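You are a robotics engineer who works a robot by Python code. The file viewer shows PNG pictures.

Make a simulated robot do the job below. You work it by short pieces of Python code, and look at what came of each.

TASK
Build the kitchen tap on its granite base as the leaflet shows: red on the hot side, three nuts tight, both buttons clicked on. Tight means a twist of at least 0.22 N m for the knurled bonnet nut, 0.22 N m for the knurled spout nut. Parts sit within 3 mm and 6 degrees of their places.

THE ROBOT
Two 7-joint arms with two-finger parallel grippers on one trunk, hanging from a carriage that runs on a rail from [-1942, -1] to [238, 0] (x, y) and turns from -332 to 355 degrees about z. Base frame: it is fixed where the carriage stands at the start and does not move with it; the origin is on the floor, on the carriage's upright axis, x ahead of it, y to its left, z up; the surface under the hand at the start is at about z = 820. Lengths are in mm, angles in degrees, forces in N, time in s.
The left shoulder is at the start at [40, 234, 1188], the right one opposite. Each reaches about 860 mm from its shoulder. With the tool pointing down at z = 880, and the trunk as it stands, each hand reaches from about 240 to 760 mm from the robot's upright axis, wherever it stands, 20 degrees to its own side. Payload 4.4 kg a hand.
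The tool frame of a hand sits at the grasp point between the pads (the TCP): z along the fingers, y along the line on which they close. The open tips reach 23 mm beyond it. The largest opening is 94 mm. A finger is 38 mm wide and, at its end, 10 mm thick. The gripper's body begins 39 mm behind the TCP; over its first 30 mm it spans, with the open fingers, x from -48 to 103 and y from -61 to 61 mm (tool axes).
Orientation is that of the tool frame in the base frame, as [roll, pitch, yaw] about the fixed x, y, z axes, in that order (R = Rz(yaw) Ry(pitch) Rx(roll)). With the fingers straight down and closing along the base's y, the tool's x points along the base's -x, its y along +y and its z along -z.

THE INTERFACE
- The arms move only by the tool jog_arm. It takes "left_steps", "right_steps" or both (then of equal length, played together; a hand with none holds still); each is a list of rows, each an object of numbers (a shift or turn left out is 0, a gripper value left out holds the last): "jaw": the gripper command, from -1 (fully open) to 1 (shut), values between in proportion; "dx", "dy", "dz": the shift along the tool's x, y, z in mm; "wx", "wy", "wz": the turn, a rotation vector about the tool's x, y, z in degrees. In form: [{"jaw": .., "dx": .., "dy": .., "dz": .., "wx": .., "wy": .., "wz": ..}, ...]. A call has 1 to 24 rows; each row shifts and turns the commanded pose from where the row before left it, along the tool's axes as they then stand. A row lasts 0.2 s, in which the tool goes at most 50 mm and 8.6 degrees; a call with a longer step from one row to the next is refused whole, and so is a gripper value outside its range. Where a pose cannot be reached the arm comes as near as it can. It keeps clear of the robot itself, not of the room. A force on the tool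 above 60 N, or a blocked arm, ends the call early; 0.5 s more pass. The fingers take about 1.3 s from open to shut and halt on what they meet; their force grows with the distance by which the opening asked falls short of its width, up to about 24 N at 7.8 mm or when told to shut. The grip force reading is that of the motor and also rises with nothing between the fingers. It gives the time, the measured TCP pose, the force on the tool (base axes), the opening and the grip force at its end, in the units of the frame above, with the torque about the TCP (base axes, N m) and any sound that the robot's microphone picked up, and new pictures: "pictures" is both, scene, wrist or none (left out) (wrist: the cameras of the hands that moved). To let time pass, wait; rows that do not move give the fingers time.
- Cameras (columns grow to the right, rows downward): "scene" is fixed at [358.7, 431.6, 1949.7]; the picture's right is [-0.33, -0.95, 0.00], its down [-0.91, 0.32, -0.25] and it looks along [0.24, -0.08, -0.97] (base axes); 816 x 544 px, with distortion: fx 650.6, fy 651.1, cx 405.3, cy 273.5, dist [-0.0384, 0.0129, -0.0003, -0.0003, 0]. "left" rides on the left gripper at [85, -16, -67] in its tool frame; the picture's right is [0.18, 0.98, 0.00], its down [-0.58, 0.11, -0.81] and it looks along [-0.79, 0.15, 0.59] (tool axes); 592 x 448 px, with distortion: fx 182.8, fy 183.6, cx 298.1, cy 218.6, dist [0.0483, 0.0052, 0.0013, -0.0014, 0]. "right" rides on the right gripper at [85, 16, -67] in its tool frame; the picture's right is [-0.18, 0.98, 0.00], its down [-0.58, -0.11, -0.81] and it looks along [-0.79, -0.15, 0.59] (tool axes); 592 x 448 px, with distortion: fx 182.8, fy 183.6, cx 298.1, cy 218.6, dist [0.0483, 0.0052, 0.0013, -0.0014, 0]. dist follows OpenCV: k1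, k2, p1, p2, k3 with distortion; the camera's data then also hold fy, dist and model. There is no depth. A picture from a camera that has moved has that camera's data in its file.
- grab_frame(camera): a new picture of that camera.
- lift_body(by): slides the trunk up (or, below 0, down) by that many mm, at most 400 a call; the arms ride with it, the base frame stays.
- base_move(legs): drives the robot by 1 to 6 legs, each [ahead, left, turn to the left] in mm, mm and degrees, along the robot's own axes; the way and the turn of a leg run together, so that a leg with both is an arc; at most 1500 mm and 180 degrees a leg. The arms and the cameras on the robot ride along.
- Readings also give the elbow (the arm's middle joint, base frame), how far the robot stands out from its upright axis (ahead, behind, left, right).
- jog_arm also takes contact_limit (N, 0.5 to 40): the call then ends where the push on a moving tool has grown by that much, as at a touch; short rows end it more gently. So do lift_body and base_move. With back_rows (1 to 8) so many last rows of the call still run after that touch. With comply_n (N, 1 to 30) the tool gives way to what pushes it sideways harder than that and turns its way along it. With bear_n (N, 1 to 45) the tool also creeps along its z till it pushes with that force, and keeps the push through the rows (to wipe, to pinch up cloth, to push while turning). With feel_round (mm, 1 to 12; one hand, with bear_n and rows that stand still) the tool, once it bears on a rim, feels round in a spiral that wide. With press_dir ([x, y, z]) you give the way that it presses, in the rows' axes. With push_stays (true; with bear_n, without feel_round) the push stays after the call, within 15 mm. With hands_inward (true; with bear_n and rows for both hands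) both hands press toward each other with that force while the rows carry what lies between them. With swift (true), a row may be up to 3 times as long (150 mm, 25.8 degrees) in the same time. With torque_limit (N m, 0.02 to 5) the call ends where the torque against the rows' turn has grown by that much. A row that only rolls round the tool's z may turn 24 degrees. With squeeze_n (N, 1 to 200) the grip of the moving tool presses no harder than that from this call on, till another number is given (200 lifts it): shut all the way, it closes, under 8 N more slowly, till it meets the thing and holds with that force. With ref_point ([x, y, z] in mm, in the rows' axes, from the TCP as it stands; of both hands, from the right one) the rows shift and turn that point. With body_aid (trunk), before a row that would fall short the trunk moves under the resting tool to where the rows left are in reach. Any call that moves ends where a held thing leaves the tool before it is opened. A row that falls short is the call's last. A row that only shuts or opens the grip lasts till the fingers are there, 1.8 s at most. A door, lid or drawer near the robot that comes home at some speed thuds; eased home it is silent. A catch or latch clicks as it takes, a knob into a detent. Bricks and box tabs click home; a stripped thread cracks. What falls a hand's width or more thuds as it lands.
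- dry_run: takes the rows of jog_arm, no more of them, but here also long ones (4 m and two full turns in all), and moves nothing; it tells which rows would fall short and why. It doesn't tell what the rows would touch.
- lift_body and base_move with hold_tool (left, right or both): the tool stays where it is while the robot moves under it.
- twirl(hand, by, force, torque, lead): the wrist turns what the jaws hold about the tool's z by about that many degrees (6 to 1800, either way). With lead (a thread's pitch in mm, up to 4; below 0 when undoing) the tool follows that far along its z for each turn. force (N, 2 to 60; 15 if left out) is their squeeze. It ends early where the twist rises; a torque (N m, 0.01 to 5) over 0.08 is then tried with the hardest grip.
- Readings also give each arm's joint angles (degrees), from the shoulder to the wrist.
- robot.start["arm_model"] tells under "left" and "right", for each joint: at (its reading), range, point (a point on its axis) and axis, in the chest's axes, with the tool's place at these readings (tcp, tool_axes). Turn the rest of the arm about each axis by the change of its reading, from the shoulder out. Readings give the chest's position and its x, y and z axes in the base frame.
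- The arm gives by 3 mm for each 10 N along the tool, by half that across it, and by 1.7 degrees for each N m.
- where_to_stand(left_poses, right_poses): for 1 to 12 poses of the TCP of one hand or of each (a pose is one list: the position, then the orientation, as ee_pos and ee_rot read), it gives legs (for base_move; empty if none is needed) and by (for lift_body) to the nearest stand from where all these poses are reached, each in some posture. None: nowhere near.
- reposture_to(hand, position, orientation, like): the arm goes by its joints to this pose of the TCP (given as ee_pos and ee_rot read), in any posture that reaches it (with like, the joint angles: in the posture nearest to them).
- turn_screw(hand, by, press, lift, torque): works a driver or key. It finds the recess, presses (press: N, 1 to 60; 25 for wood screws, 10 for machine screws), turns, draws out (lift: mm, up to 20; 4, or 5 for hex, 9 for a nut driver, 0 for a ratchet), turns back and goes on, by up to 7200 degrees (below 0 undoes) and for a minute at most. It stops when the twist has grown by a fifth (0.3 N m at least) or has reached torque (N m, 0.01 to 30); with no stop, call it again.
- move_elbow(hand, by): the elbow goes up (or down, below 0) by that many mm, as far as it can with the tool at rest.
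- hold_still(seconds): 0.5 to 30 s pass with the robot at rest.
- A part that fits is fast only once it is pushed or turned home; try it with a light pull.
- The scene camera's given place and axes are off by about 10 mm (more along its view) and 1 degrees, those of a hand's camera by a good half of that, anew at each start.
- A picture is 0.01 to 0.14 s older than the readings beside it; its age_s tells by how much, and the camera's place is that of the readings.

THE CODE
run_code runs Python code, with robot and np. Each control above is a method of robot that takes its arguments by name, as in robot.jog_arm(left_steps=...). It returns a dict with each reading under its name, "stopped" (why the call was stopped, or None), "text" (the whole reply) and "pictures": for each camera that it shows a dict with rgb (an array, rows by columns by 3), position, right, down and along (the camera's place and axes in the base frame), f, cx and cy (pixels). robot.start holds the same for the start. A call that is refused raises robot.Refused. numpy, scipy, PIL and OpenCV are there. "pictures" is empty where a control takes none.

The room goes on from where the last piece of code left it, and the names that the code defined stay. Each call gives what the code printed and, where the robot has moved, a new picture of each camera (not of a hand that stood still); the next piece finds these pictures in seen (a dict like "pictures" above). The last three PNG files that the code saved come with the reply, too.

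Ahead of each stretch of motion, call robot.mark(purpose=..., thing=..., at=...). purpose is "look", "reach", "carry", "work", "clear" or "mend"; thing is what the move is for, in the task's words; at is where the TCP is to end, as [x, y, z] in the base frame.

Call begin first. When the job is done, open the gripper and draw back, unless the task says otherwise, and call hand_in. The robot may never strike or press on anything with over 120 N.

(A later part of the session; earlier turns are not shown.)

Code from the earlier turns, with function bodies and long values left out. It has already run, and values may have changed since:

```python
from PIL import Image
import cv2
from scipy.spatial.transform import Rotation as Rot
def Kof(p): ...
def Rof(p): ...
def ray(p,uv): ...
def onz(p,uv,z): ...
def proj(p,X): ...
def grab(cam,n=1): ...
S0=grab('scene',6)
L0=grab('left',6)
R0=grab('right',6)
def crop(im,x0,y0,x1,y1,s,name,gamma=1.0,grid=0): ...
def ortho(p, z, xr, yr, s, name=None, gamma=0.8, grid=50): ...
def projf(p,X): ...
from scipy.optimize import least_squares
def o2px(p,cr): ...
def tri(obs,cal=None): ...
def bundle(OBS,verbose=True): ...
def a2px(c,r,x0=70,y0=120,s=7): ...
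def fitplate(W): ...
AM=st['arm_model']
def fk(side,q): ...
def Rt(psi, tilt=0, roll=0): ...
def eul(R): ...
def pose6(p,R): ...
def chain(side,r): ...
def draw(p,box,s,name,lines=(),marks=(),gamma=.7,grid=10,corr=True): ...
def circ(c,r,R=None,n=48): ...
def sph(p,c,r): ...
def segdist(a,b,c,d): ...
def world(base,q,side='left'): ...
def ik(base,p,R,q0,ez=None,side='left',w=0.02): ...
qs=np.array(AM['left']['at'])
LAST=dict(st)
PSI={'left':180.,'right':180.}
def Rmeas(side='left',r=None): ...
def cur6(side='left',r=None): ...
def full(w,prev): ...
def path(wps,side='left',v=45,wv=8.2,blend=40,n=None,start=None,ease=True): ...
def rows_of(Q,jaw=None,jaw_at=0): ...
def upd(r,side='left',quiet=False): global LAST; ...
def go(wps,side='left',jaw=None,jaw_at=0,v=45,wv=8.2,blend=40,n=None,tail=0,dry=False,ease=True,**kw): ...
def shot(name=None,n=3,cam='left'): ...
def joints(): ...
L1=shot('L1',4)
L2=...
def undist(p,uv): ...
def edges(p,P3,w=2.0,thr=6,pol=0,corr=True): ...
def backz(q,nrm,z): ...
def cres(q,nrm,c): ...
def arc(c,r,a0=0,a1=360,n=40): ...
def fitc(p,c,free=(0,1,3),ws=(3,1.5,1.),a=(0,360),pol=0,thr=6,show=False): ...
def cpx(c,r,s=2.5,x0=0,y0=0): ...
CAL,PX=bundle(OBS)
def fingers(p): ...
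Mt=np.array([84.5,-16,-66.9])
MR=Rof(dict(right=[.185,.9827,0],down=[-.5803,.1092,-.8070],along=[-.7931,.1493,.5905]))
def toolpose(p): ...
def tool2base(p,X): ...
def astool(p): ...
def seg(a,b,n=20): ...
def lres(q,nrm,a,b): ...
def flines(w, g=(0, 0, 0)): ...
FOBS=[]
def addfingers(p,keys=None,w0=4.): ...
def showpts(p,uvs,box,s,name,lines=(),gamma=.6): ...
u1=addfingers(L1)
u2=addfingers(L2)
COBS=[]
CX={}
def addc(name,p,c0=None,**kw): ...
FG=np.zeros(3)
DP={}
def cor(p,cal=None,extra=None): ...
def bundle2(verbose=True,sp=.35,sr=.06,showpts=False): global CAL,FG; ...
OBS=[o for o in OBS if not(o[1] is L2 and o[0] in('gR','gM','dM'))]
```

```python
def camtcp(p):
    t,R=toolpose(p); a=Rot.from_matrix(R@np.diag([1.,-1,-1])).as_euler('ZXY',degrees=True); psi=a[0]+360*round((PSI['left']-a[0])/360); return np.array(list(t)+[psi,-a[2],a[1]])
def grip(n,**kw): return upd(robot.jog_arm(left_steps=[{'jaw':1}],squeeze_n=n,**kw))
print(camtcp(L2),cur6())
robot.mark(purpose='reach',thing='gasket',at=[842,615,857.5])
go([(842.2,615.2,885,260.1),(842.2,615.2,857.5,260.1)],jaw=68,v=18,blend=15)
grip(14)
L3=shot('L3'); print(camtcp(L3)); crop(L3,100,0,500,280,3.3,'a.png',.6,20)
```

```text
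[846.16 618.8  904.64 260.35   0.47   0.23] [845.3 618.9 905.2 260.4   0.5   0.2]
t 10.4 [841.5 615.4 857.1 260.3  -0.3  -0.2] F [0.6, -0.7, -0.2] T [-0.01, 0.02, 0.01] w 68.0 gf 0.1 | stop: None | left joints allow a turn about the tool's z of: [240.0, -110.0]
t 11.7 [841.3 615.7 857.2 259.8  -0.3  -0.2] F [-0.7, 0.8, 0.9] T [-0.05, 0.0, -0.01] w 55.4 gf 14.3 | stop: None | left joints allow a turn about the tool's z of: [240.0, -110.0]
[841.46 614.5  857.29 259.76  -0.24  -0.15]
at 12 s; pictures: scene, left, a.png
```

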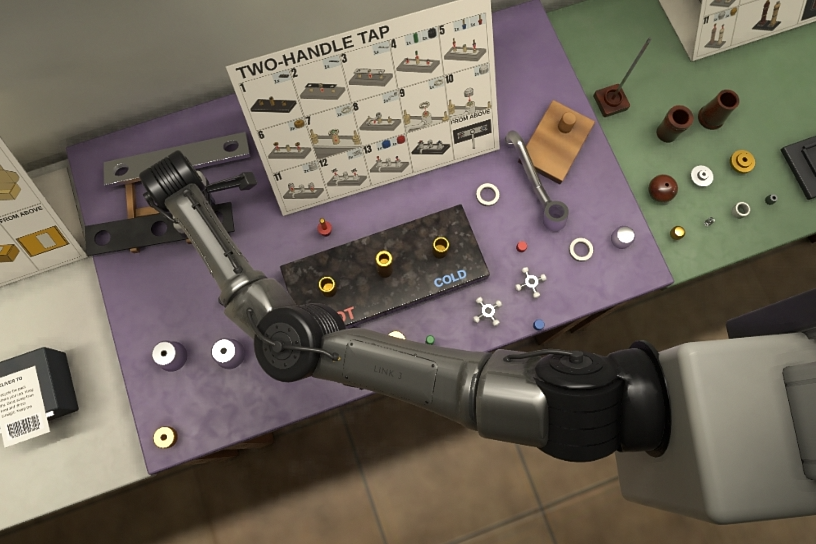

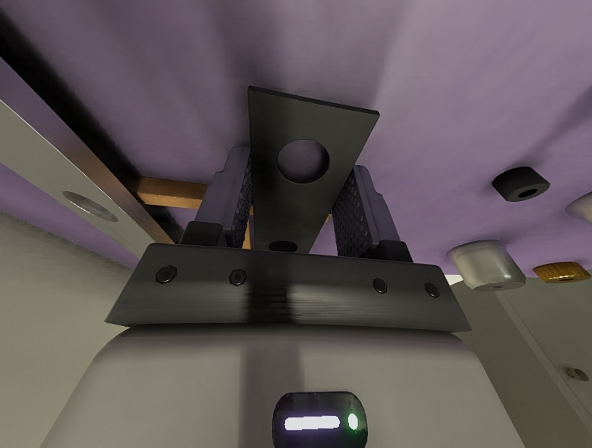

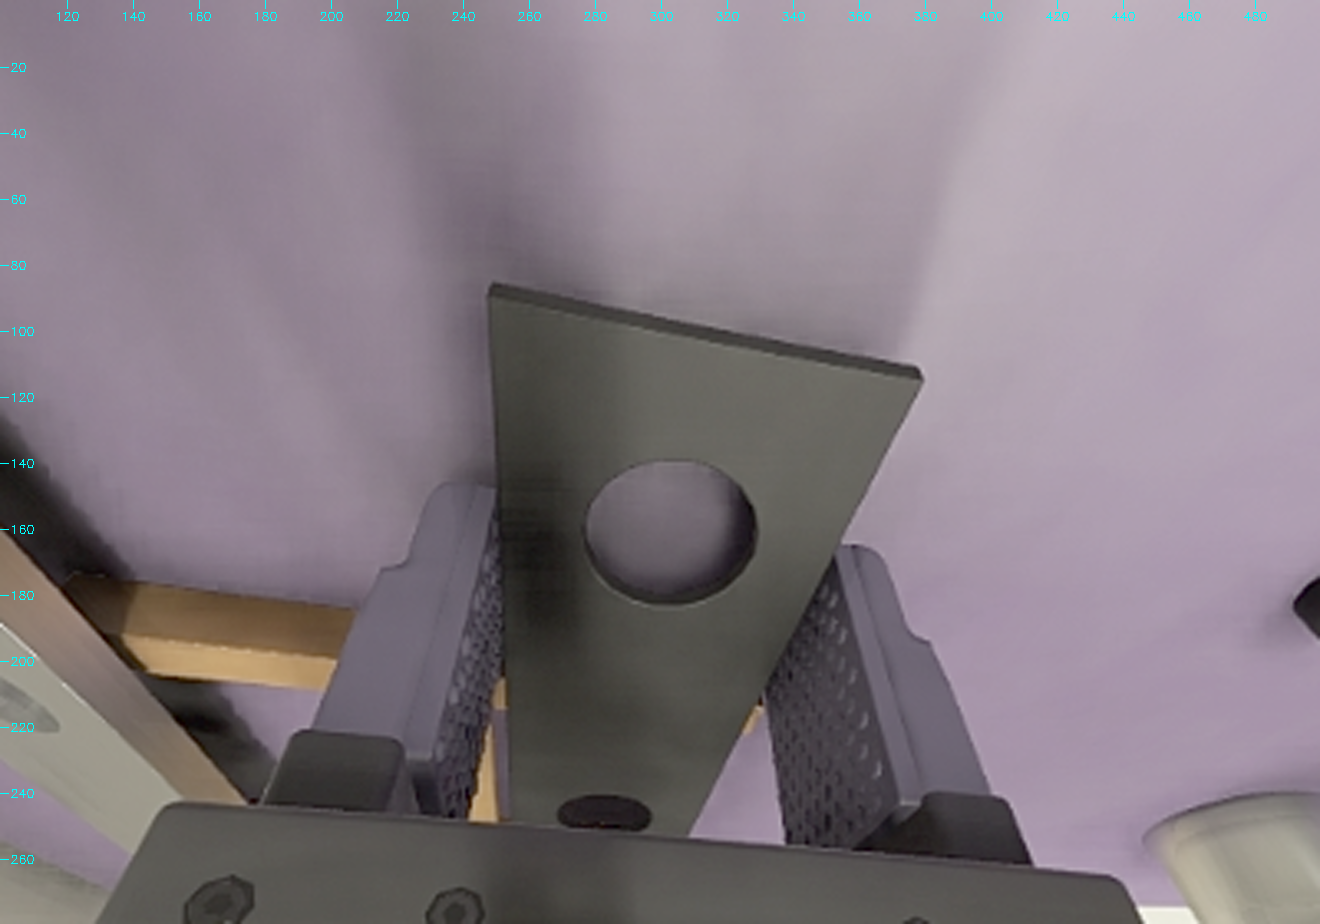

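```python
for nm in ('hot','mid','cold'):
    c=CX[nm+'_i'].copy(); c[3]=13
    for p in (L1,R0):
        if p is R0 and nm=='hot': continue
        print(nm,end=' '); fitc(p,c,free=(3,),ws=(1.5,1),pol=-1,show=True)
# generic rigid edge-model fit: curves = list of (kind,data) in the object's frame
def TR(x): return Rot.from_euler('ZXY',[x[3],x[5],x[4]],degrees=True).as_matrix()
def curve_pts(cv,x):
    return cv@TR(x).T+x[:3]
def polyres(q,nrm,P):
    A=(P-q['position'])@Rof(q); a=A[:,:2]/A[:,2:]; d=((nrm[:,None]-((a[:-1]+a[1:])/2)[None])**2).sum(2).argmin(1); t=a[d+1]-a[d]; t/=np.linalg.norm(t,axis=1)[:,None]
    e=nrm-a[d]; return (e[:,0]*t[:,1]-e[:,1]*t[:,0])*q['f']
def fitrigid(p,model,x0,sig,ws=(4,2,1.2),thr=3,show=True):
    # model(x)-> list of (3D polyline in the frame of p's pose, pol)
    q=cor(p); x=np.array(x0,float); x0=x.copy(); sig=np.array(sig,float)
    for w in ws:
        U=[edges(p,P,w,thr,pol) for P,pol in model(x)]; N=[undist(p,u) if len(u) else None for u in U]
        def f(x): return np.concatenate([polyres(q,n,P)/.3 for n,(P,_) in zip(N,model(x)) if n is not None]+[(x-x0)/sig*2])
        s=least_squares(f,x,loss='cauchy',f_scale=1.5); x=s.x
    r=s.fun[:-len(x)]*.3; ok=np.abs(r)<.8
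    if show: print('rigid',x,'n',ok.sum(),'/',len(r),'rms %.2f'%np.sqrt((r[ok]**2).mean()))
    return x,U
def gasket_model(x):
    W=x[6]/2; cs=[(arc([101.6,0,0],14.25,n=60),0),(arc([0,0,0],14.25,-80,80,20),0),(seg([128,W,0],[30,W,0],24),0),(seg([128,-W,0],[30,-W,0],24),0),(seg([x[7],-24,0],[x[7],24,0],14),0)]
    return [(curve_pts(c,x),pol) for c,pol in cs]
T3=astool(L3)
gx,U=fitrigid(T3,gasket_model,[-83,0,17.3,0,0,0,55.5,131],[3,2,2,1,1,1,1,2],ws=(2,1.5,1))
showpts(T3,U,(220,70,400,260),6,'a.png',[P for P,_ in gasket_model(gx)])
```

```text
hot fit [644.68 446.58 892.17  12.71] n 29 / 29 rms 0.19
mid fit [644.28 345.37 927.54  12.81] n 41 / 41 rms 0.23
mid fit [644.28 345.37 927.54  13.15] n 26 / 31 rms 0.30
cold fit [644.53 243.48 891.77  12.87] n 41 / 41 rms 0.26
cold fit [644.53 243.48 891.77  13.31] n 41 / 41 rms 0.20
rigid [-83.43   0.07  17.29  -0.14   0.26   0.9   55.73 131.51] n 142 / 143 rms 0.21
at 12 s; pictures: a.png
```

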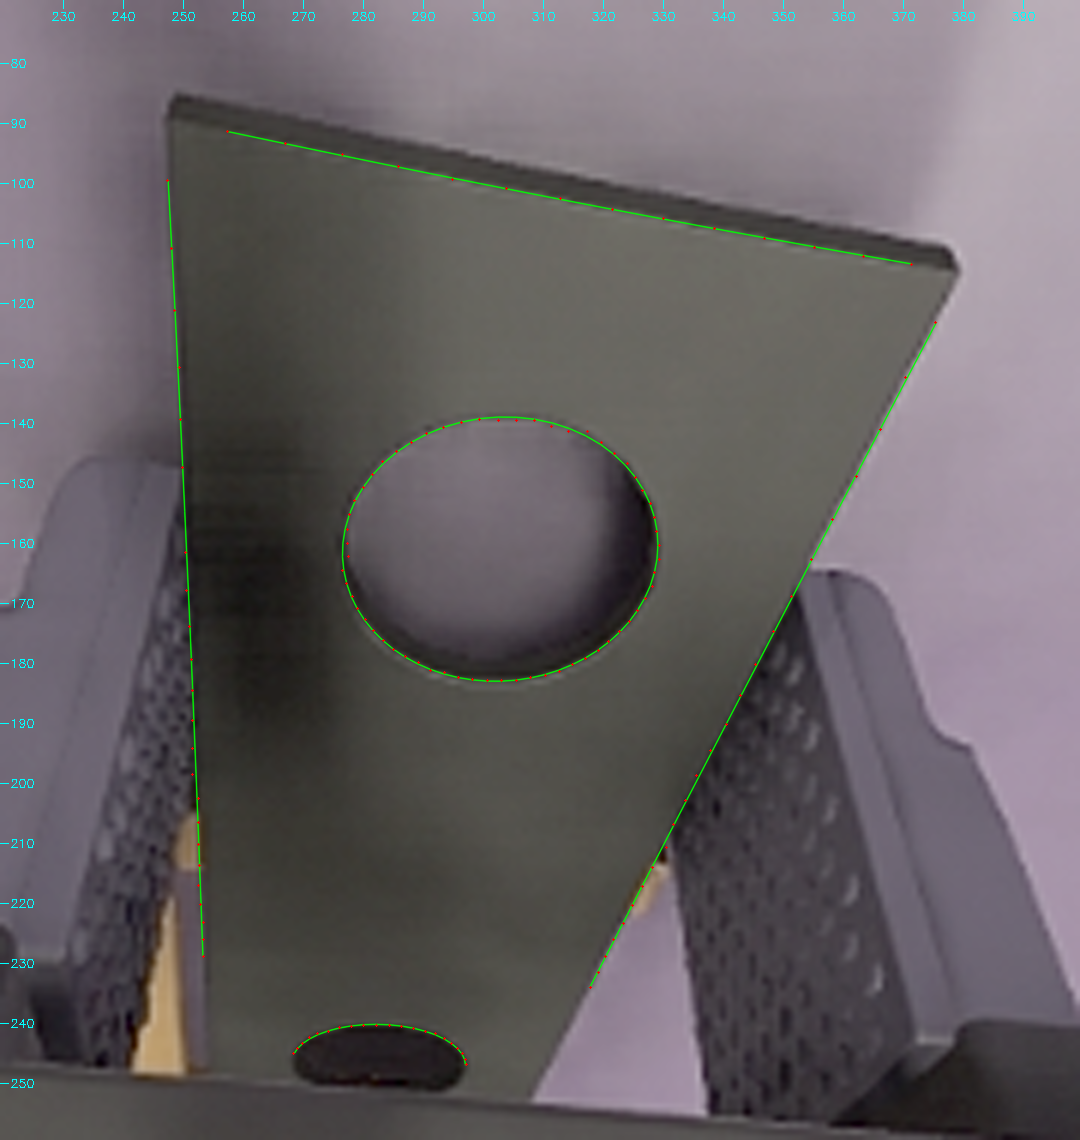

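```python
robot.mark(purpose='carry',thing='gasket',at=[644.4,261.8,874])
wps=[(838,613,925,260),(800,585,972,261),(670,300,972,269),(644.4,261.8,959,270)]
r=go(wps,dry=True,v=40)
if 'every row is in reach' in r['text']:
    go(wps,v=40); joints()
    L4=shot('L4'); print(camtcp(L4))
    gx,U=fitrigid(astool(L4),gasket_model,gx,[3,2,2,1,1,1,.3,.5],ws=(3,1.5,1))
    draw(L4,(60,0,540,280),3,'a.png',[circ(CX[n][:3],13) for n in('hot_i','mid_i','cold_i')]+[np.array([PX[k] for k in('bBL','bBR','bFR','bFL')])],gamma=.6,grid=20)
```

```text
14 rows: every row is in reach
t 15.1 [645.9 260.  957.5 270.3   0.    0.4] F [0.5, 0.8, -0.3] T [-0.05, 0.01, -0.01] w 55.4 gf 14.4 | stop: None | left joints allow a turn about the tool's z of: [330.0, -20.0]
[13.4, 70.5, -17.9, 136.2, 73.7, -100.9, 155.2] elbow [481.0, 538.9, 1065.1] chest [234.2, 1.7, 1189.3] [234.2, -1.2, -14.8]
[647.06 260.08 956.79 270.1    0.08   0.35]
rigid [-83.11  -0.23  17.18   0.01   0.36   0.94  55.81 131.31] n 133 / 137 rms 0.27
at 15 s; pictures: scene, left, a.png
```

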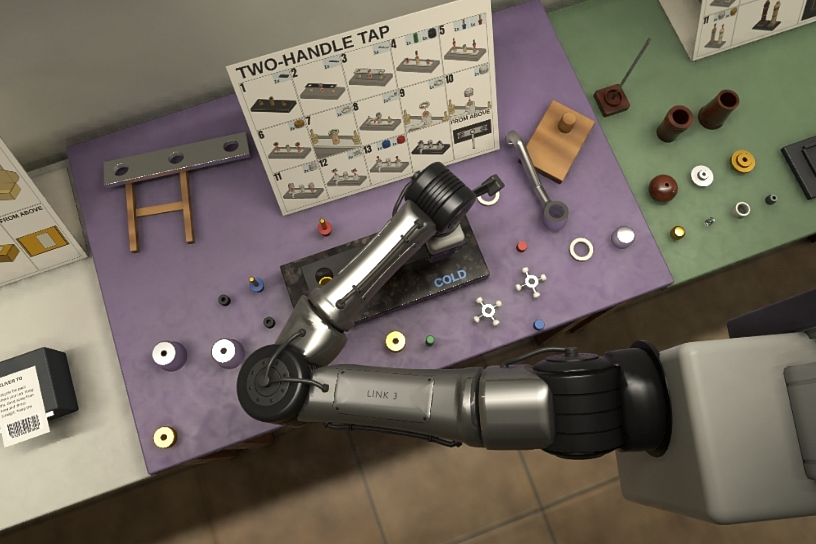

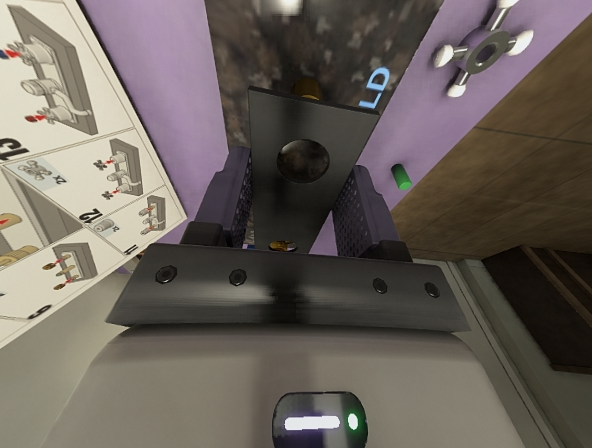

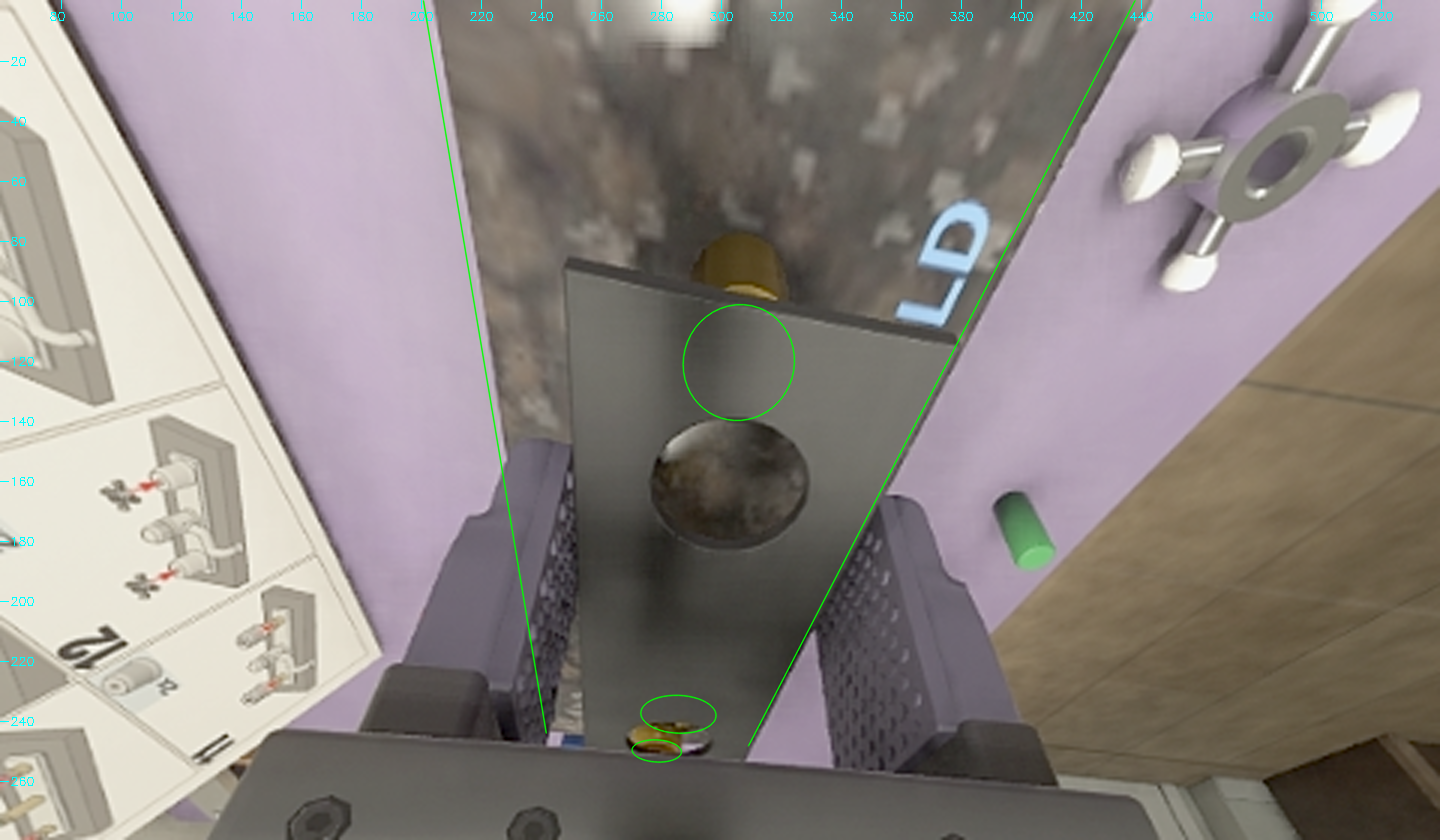

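```python
def base_model4(x):
    W=x[6]/2; H=x[7]
    cs=[(seg([W,-160,0],[W,-35,0],24),0),(seg([-W,-160,0],[-W,-20,0],24),0),(seg([W,130,0],[W,160,0],5),0),(arc([0,-101.6,0],13,215,325,14),0),(arc([0,-101.6,H],13,245,295,8),0)]
    return [(curve_pts(c,x),pol) for c,pol in cs]
bx,U=fitrigid(L4,base_model4,[643,344,850,0,0,0,136,42],[4,4,2,.5,.3,.3,1.5,1],ws=(5,2,1.2))
showpts(L4,U,(180,0,460,270),4.5,'a.png',[P for P,_ in base_model4(bx)]+[circ([bx[0],bx[1],927.5],13)])
S4=shot('S4',4,'scene')
gw=lambda p,X: tool2base(p,curve_pts(np.array(X,float),gx))
draw(S4,(290,240,380,320),12,'b.png',[circ(CX['hot_i'][:3],13),gw(L4,circ([-101.6,0,0],14.25)),gw(L4,[[0,28,0],[-131.4,28,0],[-131.4,-28,0],[0,-28,0]])],gamma=.5)
print(gw(L4,[[101.6,0,0],[0,0,0],[-101.6,0,0]]))
```

```text
rigid [644.44 345.16 850.9   -0.25  -0.02  -0.08 138.44  34.23] n 64 / 70 rms 0.27
[[647.4  241.57 940.27]
 [647.24 343.17 939.5 ]
 [647.08 444.76 938.72]]
at 15 s; pictures: a.png, b.png
```

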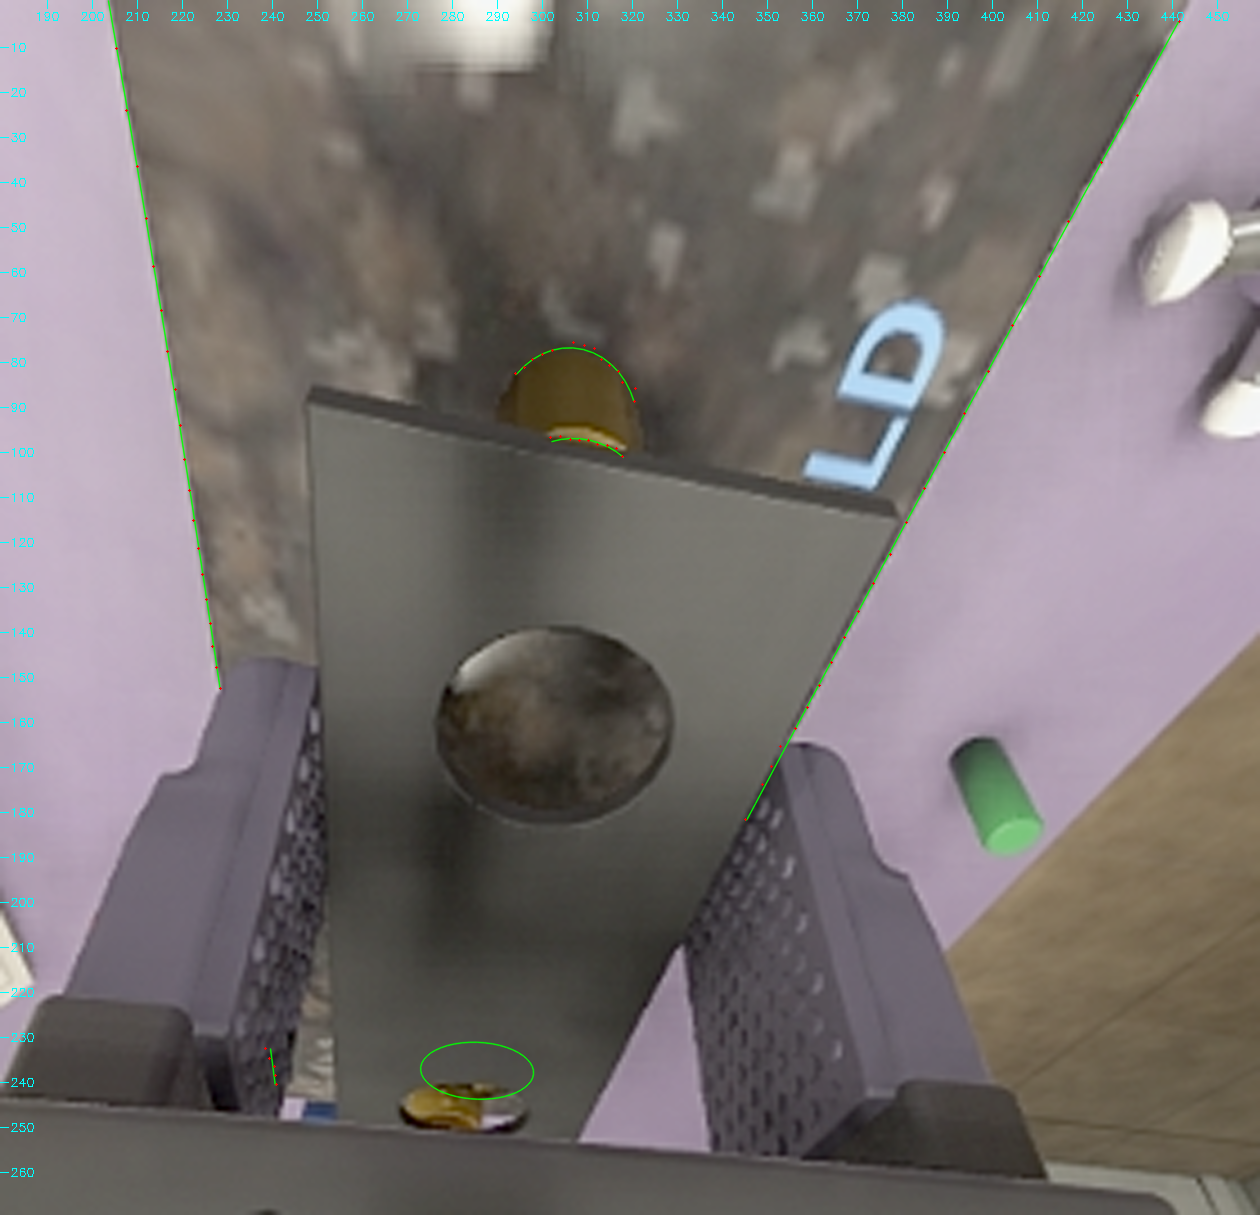

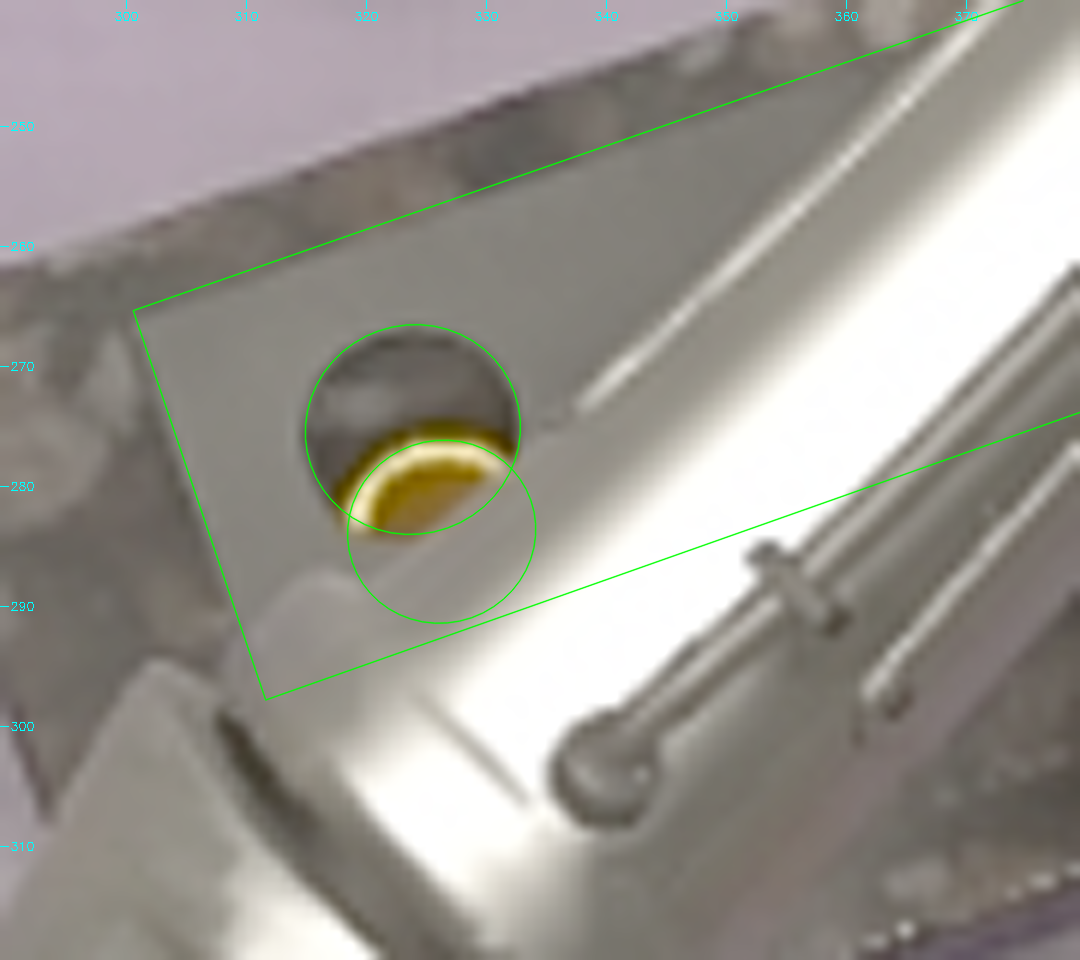

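```python
def rel(*ds):
    c=cur6(); return [tuple(c+np.array(list(d)+[0]*(6-len(d)),float)) for d in ds]
go(rel((-2.6,2.0,-3,-.15,0,0),(-2.6,2.0,-37,-.15,0,0)),v=5,blend=1,contact_limit=2.5,ease=False)
L5=shot('L5'); print(camtcp(L5))
gx,U=fitrigid(astool(L5),gasket_model,gx,[3,2,2,1,1,1,.3,.5],ws=(3,1.5,1))
print(gw(L5,[[101.6,0,0],[0,0,0],[-101.6,0,0]]))
draw(L5,(220,70,400,260),6,'a.png',[circ(CX[n][:3],r) for n,r in(('mid_i',13),('cold_i',13),('cold_i',10.4))],gamma=.6)
```

```text
t 17.1 [642.7 261.3 933.4 270.3  -0.    0.3] F [-0.4, -0.2, -0.4] T [-0.05, 0.01, -0.01] w 55.4 gf 14.0 | stop: stopped in row 7 (left hand): the force on the tool changed by as much as was asked; the commanded pose now lies on the row's line, as far along as the tool got | left joints allow a turn about the tool's z of: [330.0, -20.0] ; stopped in row 7 (left hand): the force on the tool changed by as much as was asked; the commanded pose now lies on the row's line, as far along as the tool got
[644.36 260.15 931.56 270.13   0.09   0.39]
rigid [-83.14  -0.03  17.08  -0.15   0.24   0.71  55.67 131.27] n 137 / 141 rms 0.25
[[644.82 241.67 914.93]
 [644.31 343.27 914.34]
 [643.81 444.86 913.76]]
at 17 s; pictures: scene, left, a.png
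```

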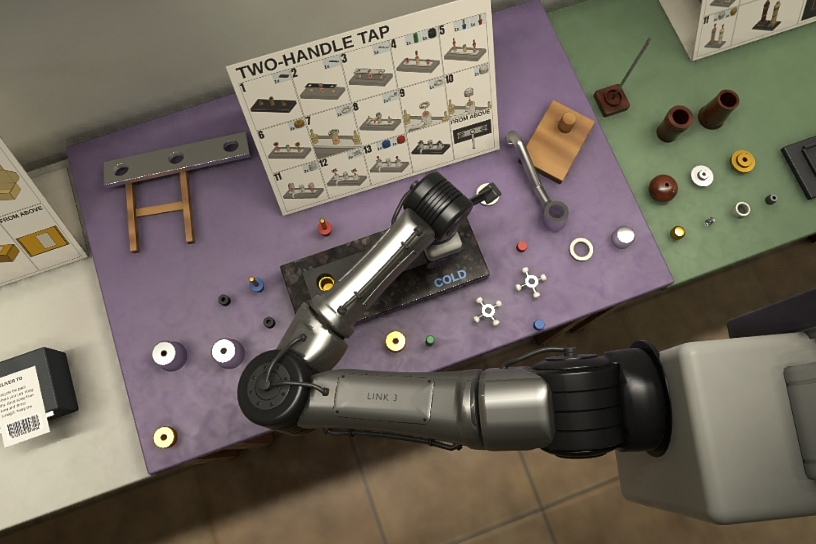

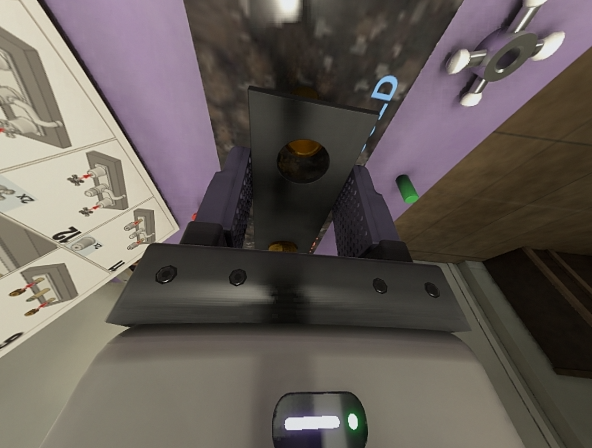

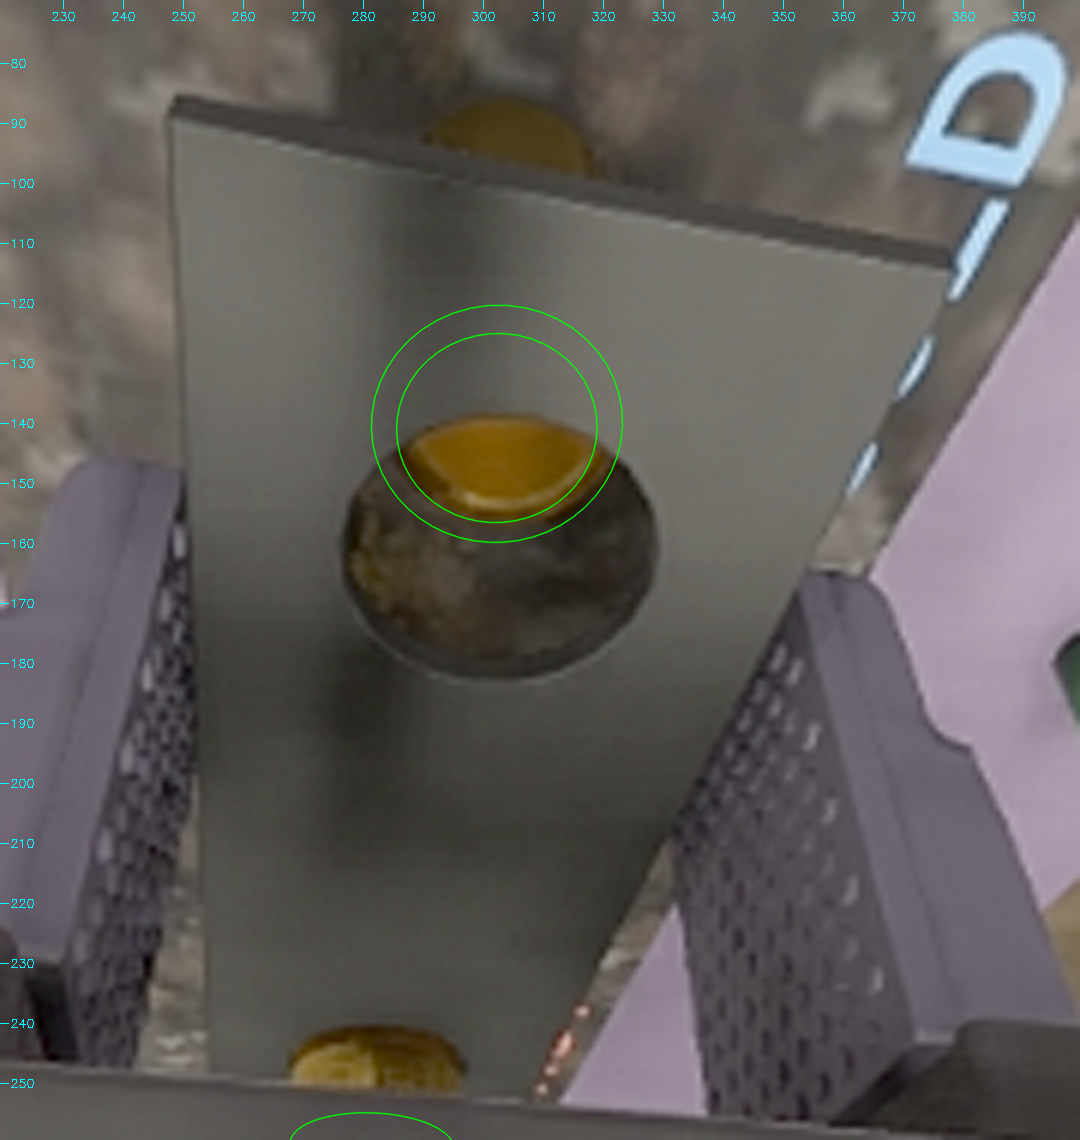

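```python
def base_model5(x):
    W=x[6]/2; H=x[7]
    cs=[(seg([W,-160,0],[W,-45,0],24),0),(seg([-W,-160,0],[-W,-20,0],24),0),(arc([0,-101.6,0],13,215,325,14),0),(arc([0,-101.6,H],10.4,45,135,12),0),(arc([0,-101.6,H],13,55,125,12),0)]
    return [(curve_pts(c,x),pol) for c,pol in cs]
bx,U=fitrigid(L5,base_model5,[644,343.3,850,0,0,0,138.4,41.5],[3,3,2,.5,.3,.3,.3,.7],ws=(3,1.5,1.))
showpts(L5,U,(200,0,440,270),5,'a.png',[P for P,_ in base_model5(bx)])
print(curve_pts(np.array([[0,-101.6,41.5],[0,0,41.5],[0,101.6,41.5]]),bx))
S5=shot('S5',4,'scene')
draw(S5,(305,265,345,305),20,'b.png',[circ(CX['hot_i'][:3],13),gw(L5,circ([-101.6,0,0],14.25))],gamma=.5)
```

```text
rigid [644.17 342.55 850.67  -0.19  -0.6    0.1  138.42  41.49] n 72 / 77 rms 0.29
[[643.41 240.88 891.99]
 [643.74 342.48 892.17]
 [644.06 444.08 892.34]]
at 17 s; pictures: a.png, b.png
```

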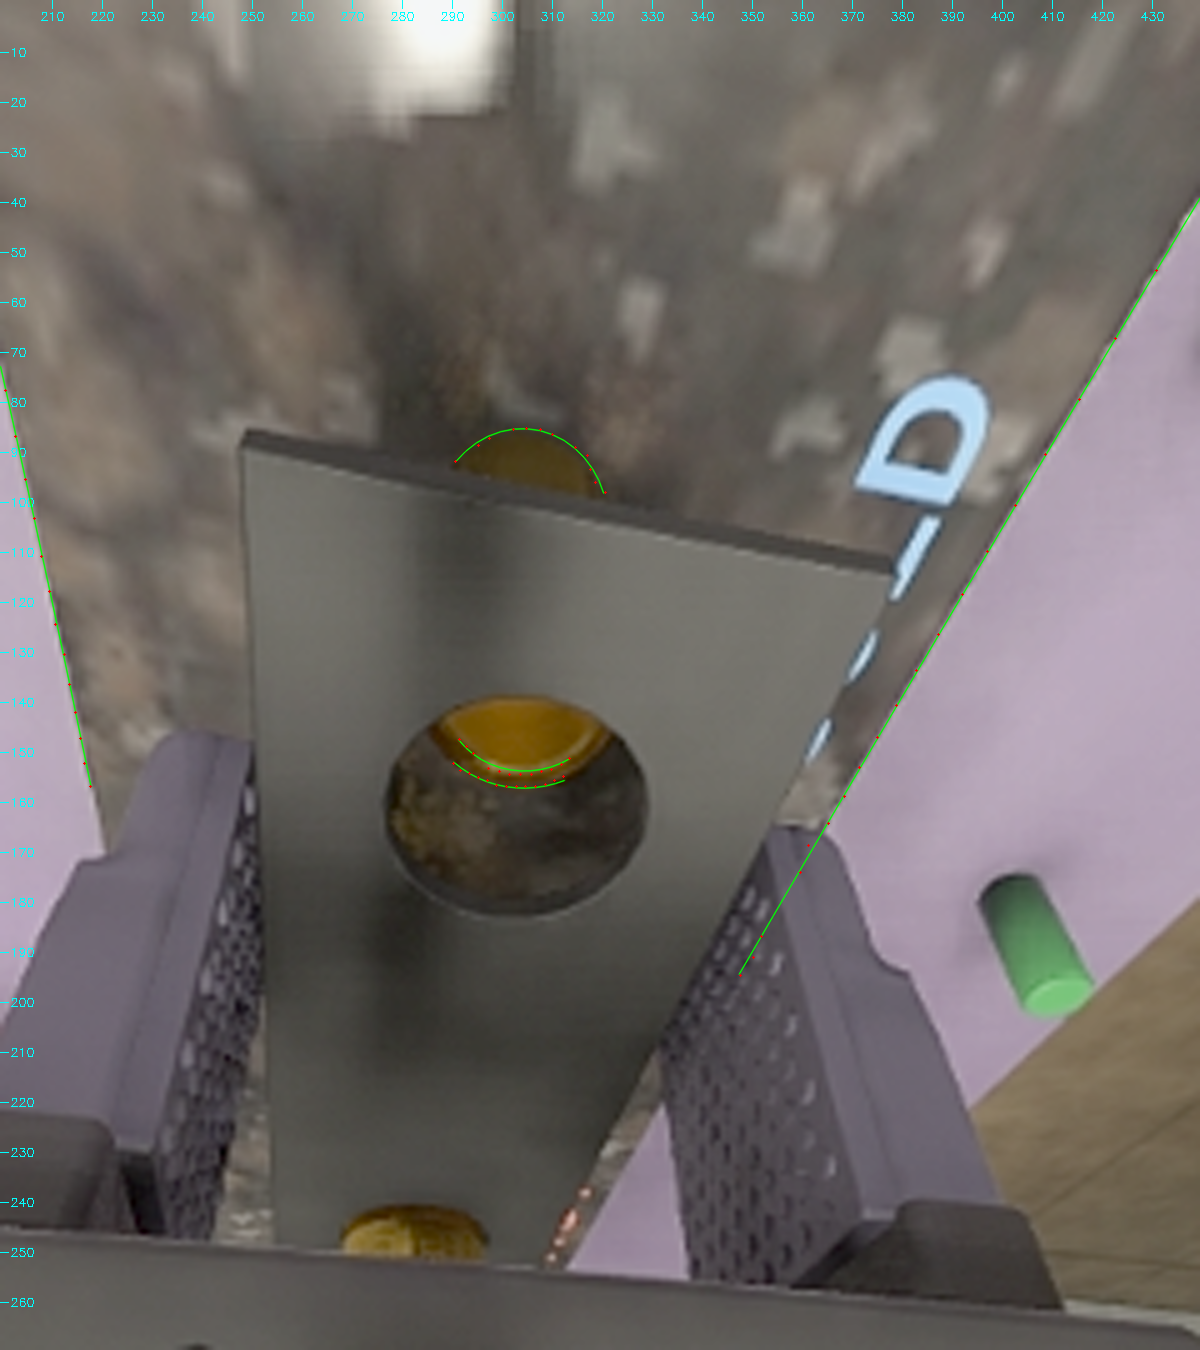

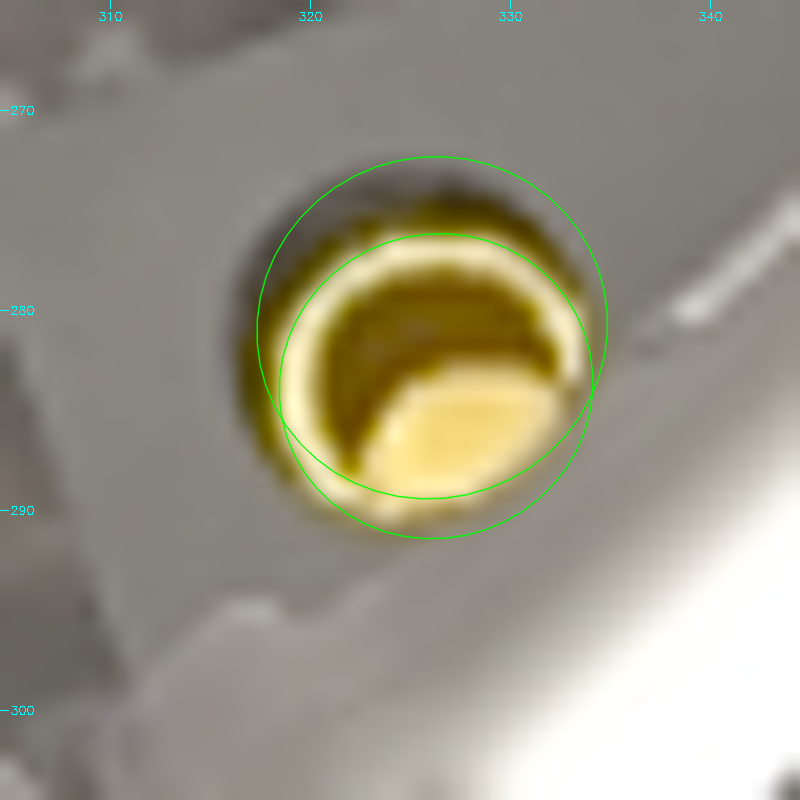

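```python
go(rel((-1.1,-.85,-6,-.6,0,0),(-1.1,-.85,-56.5,-.6,0,0)),v=5,blend=1,contact_limit=4,ease=False)
L6=shot('L6'); print(camtcp(L6))
gx6,U=fitrigid(astool(L6),gasket_model,gx,[3,2,2,1,1,1,.3,.5],ws=(3,1.5,1))
crop(L6,160,30,460,270,4,'a.png',.6,20)
```

```text
t 19.9 [641.4 260.5 875.5 269.8  -0.   -0.1] F [0.0, 0.3, -0.7] T [-0.04, 0.02, -0.01] w 55.4 gf 14.1 | stop: None | left joints allow a turn about the tool's z of: [330.0, -30.0]
[641.79 260.89 876.41 269.71   0.08  -0.12]
rigid [-82.69   0.07  16.98  -0.24   0.56  -0.01  54.53 131.21] n 111 / 125 rms 0.29
at 20 s; pictures: scene, left, a.png
```

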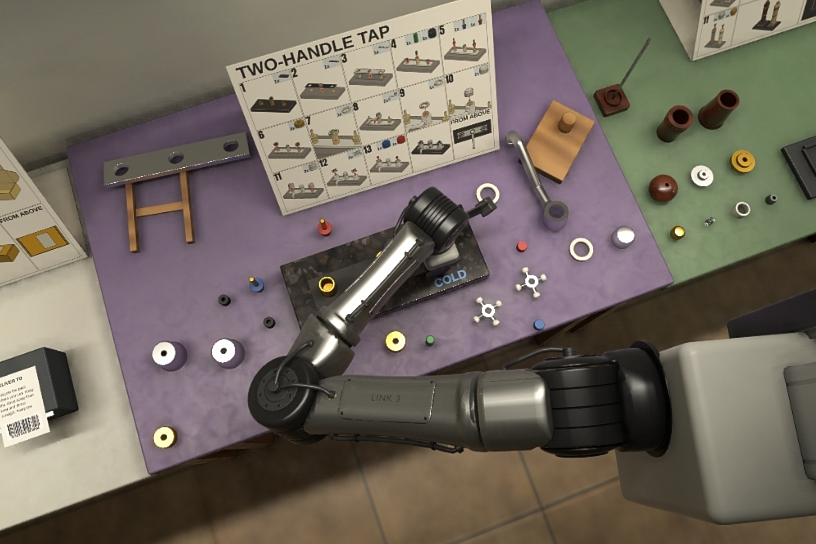

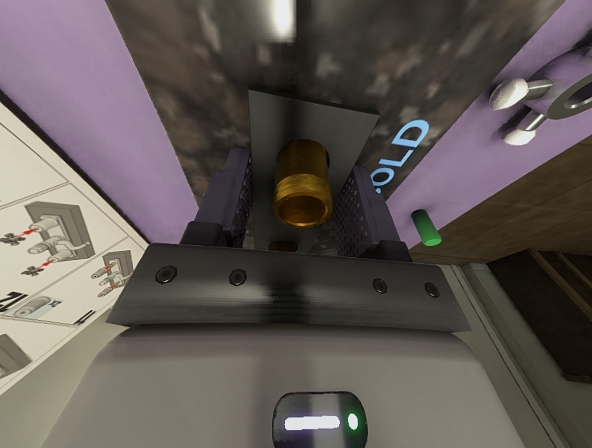

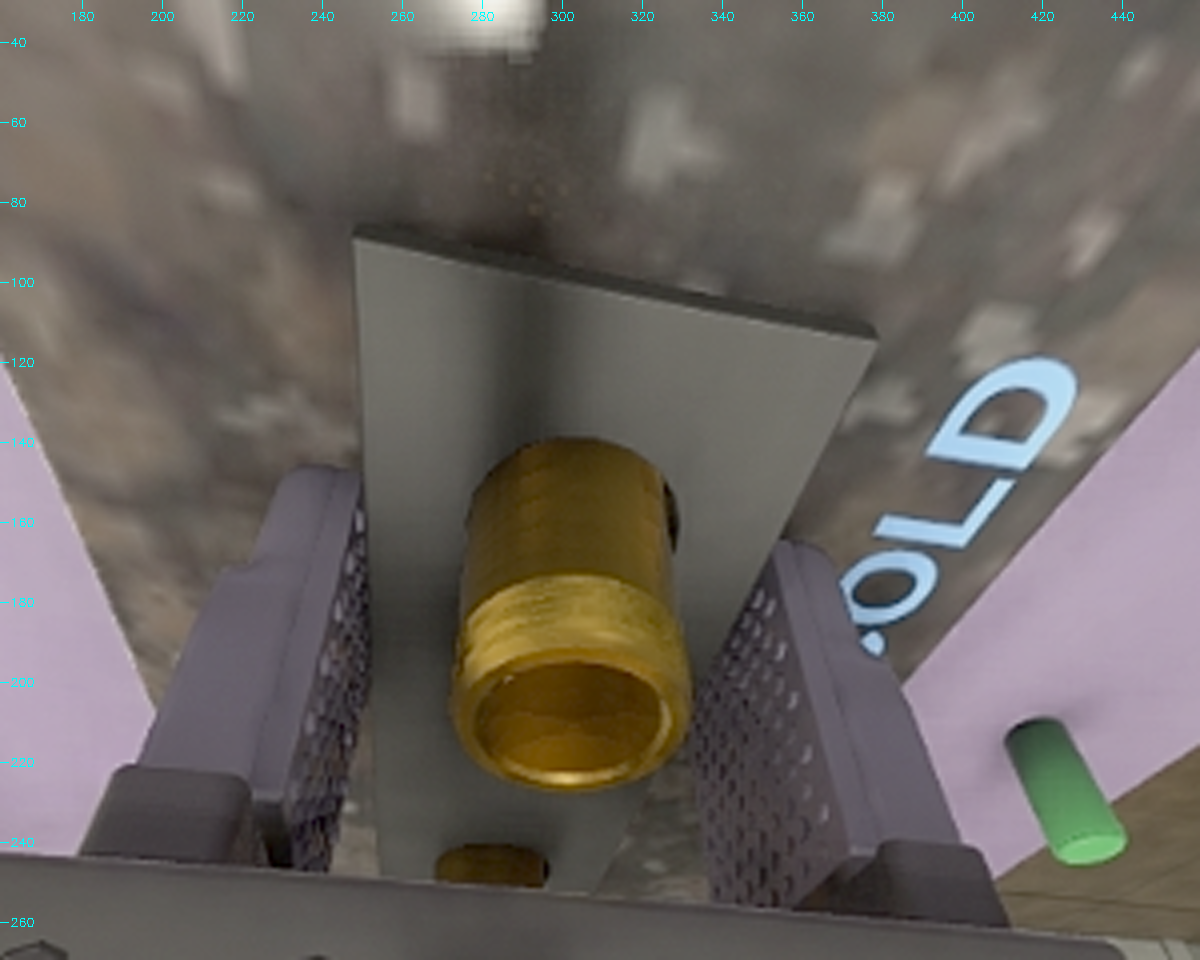

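```python
def post_model(x):
    cs=[(arc([0,0,0],x[6],n=40),0),(arc([0,0,-x[8]],x[7],n=40)[np.r_[0:20]],0),(arc([0,0,-x[9]],x[7],215,325,14),0)]
    return [(curve_pts(c,x),pol) for c,pol in cs]
c0=[643.5,243,892,0,0,0,10.4,13,.5,9]
px_,U=fitrigid(L6,post_model,c0,[3,3,1.5,.01,.2,.2,.5,.5,1,3],ws=(4,2,1))
showpts(L6,U,(260,130,350,240),9,'a.png',[P for P,_ in post_model(px_)])
def jac(base,q):
    t,R,P=world(base,q); J=np.zeros((6,7))
    for i in range(7):
        d=np.array(q,float); d[i]+=.01; t2,R2,_=world(base,d); J[:3,i]=(t2-t)/1000/np.radians(.01); J[3:,i]=Rot.from_matrix(R2@R.T).as_rotvec()/np.radians(.01)
    return t,R,J
RNG=np.array(AM['left']['range'])
def sim(base,q,Q,k=0,ref=None,W=np.ones(7)):
    q=np.array(q,float); out=[]
    for a,b in zip(Q[:-1],Q[1:]):
        for u in (.25,.5,.75,1):
            g=a+(b-a)*u
            for it in range(2):
                t,R,J=jac(base,q); e=np.r_[(g[:3]-t)/1000,Rot.from_matrix(Rt(*g[3:])@R.T).as_rotvec()]
                Jw=J*W; Ji=(Jw.T@np.linalg.inv(Jw@Jw.T+1e-5*np.eye(6)))*W[:,None]; dq=np.degrees(Ji@e)
                if k: dq+=(np.eye(7)-Ji@J)@(ref-q)*k
                q=np.clip(q+dq,RNG[:,0],RNG[:,1])
        out.append(q.copy())
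    return np.array(out)
b1=(235,-14.8,1187.5)
Qa=path([(835,610,985,252),(844.7,620.2,905,260.4)],start=[672.2,345.2,1164.6,165,0,0])
Qb=path([(842,615,857,260),(838,613,925,260),(800,585,972,261),(670,300,972,269),(644.4,261.8,959,270)],start=Qa[-1])
print('seen',L2['r']['left_joint angles'],L4['r']['left_joint angles'],L6['r']['left_joint angles'])
for k,ref in ((0,None),(.01,RNG.mean(1)),(.05,RNG.mean(1)),(.02,qs)):
    a=sim(b1,L1['r']['left_joint angles'],Qa,k,ref)[-1]; b=sim(b1,L2['r']['left_joint angles'],Qb,k,ref)[-1]; print(k,a.round(0),b.round(0))
```

```text
rigid [642.78 241.86 893.57  -0.     0.02  -0.01  10.6   13.25   1.89   9.43] n 66 / 68 rms 0.19
seen [35.4, 64.9, -15.9, 49.3, 60.9, -92.4, 65.2] [13.4, 70.5, -17.9, 136.2, 73.7, -100.9, 155.2] [5.2, 67.6, -23.0, 131.6, 62.3, -92.7, 151.3]
0 [-66. 114.  20.  50. 135. -59.  61.] [  10.   66.  -12.  136.   73. -106.  153.]
0.01 [ 35.  64. -14.  49.  59. -93.  65.] [   8.   58.   -5.  136.   70. -115.  150.]
0.05 [ 34.  59.  -1.  49.  47. -98.  61.] [  10.   65.  -11.  136.   73. -107.  153.]
0.02 [-66. 115.  16.  50. 138. -58.  60.] [  14.   71.  -18.  136.   75. -101.  155.]
at 20 s; pictures: a.png
```

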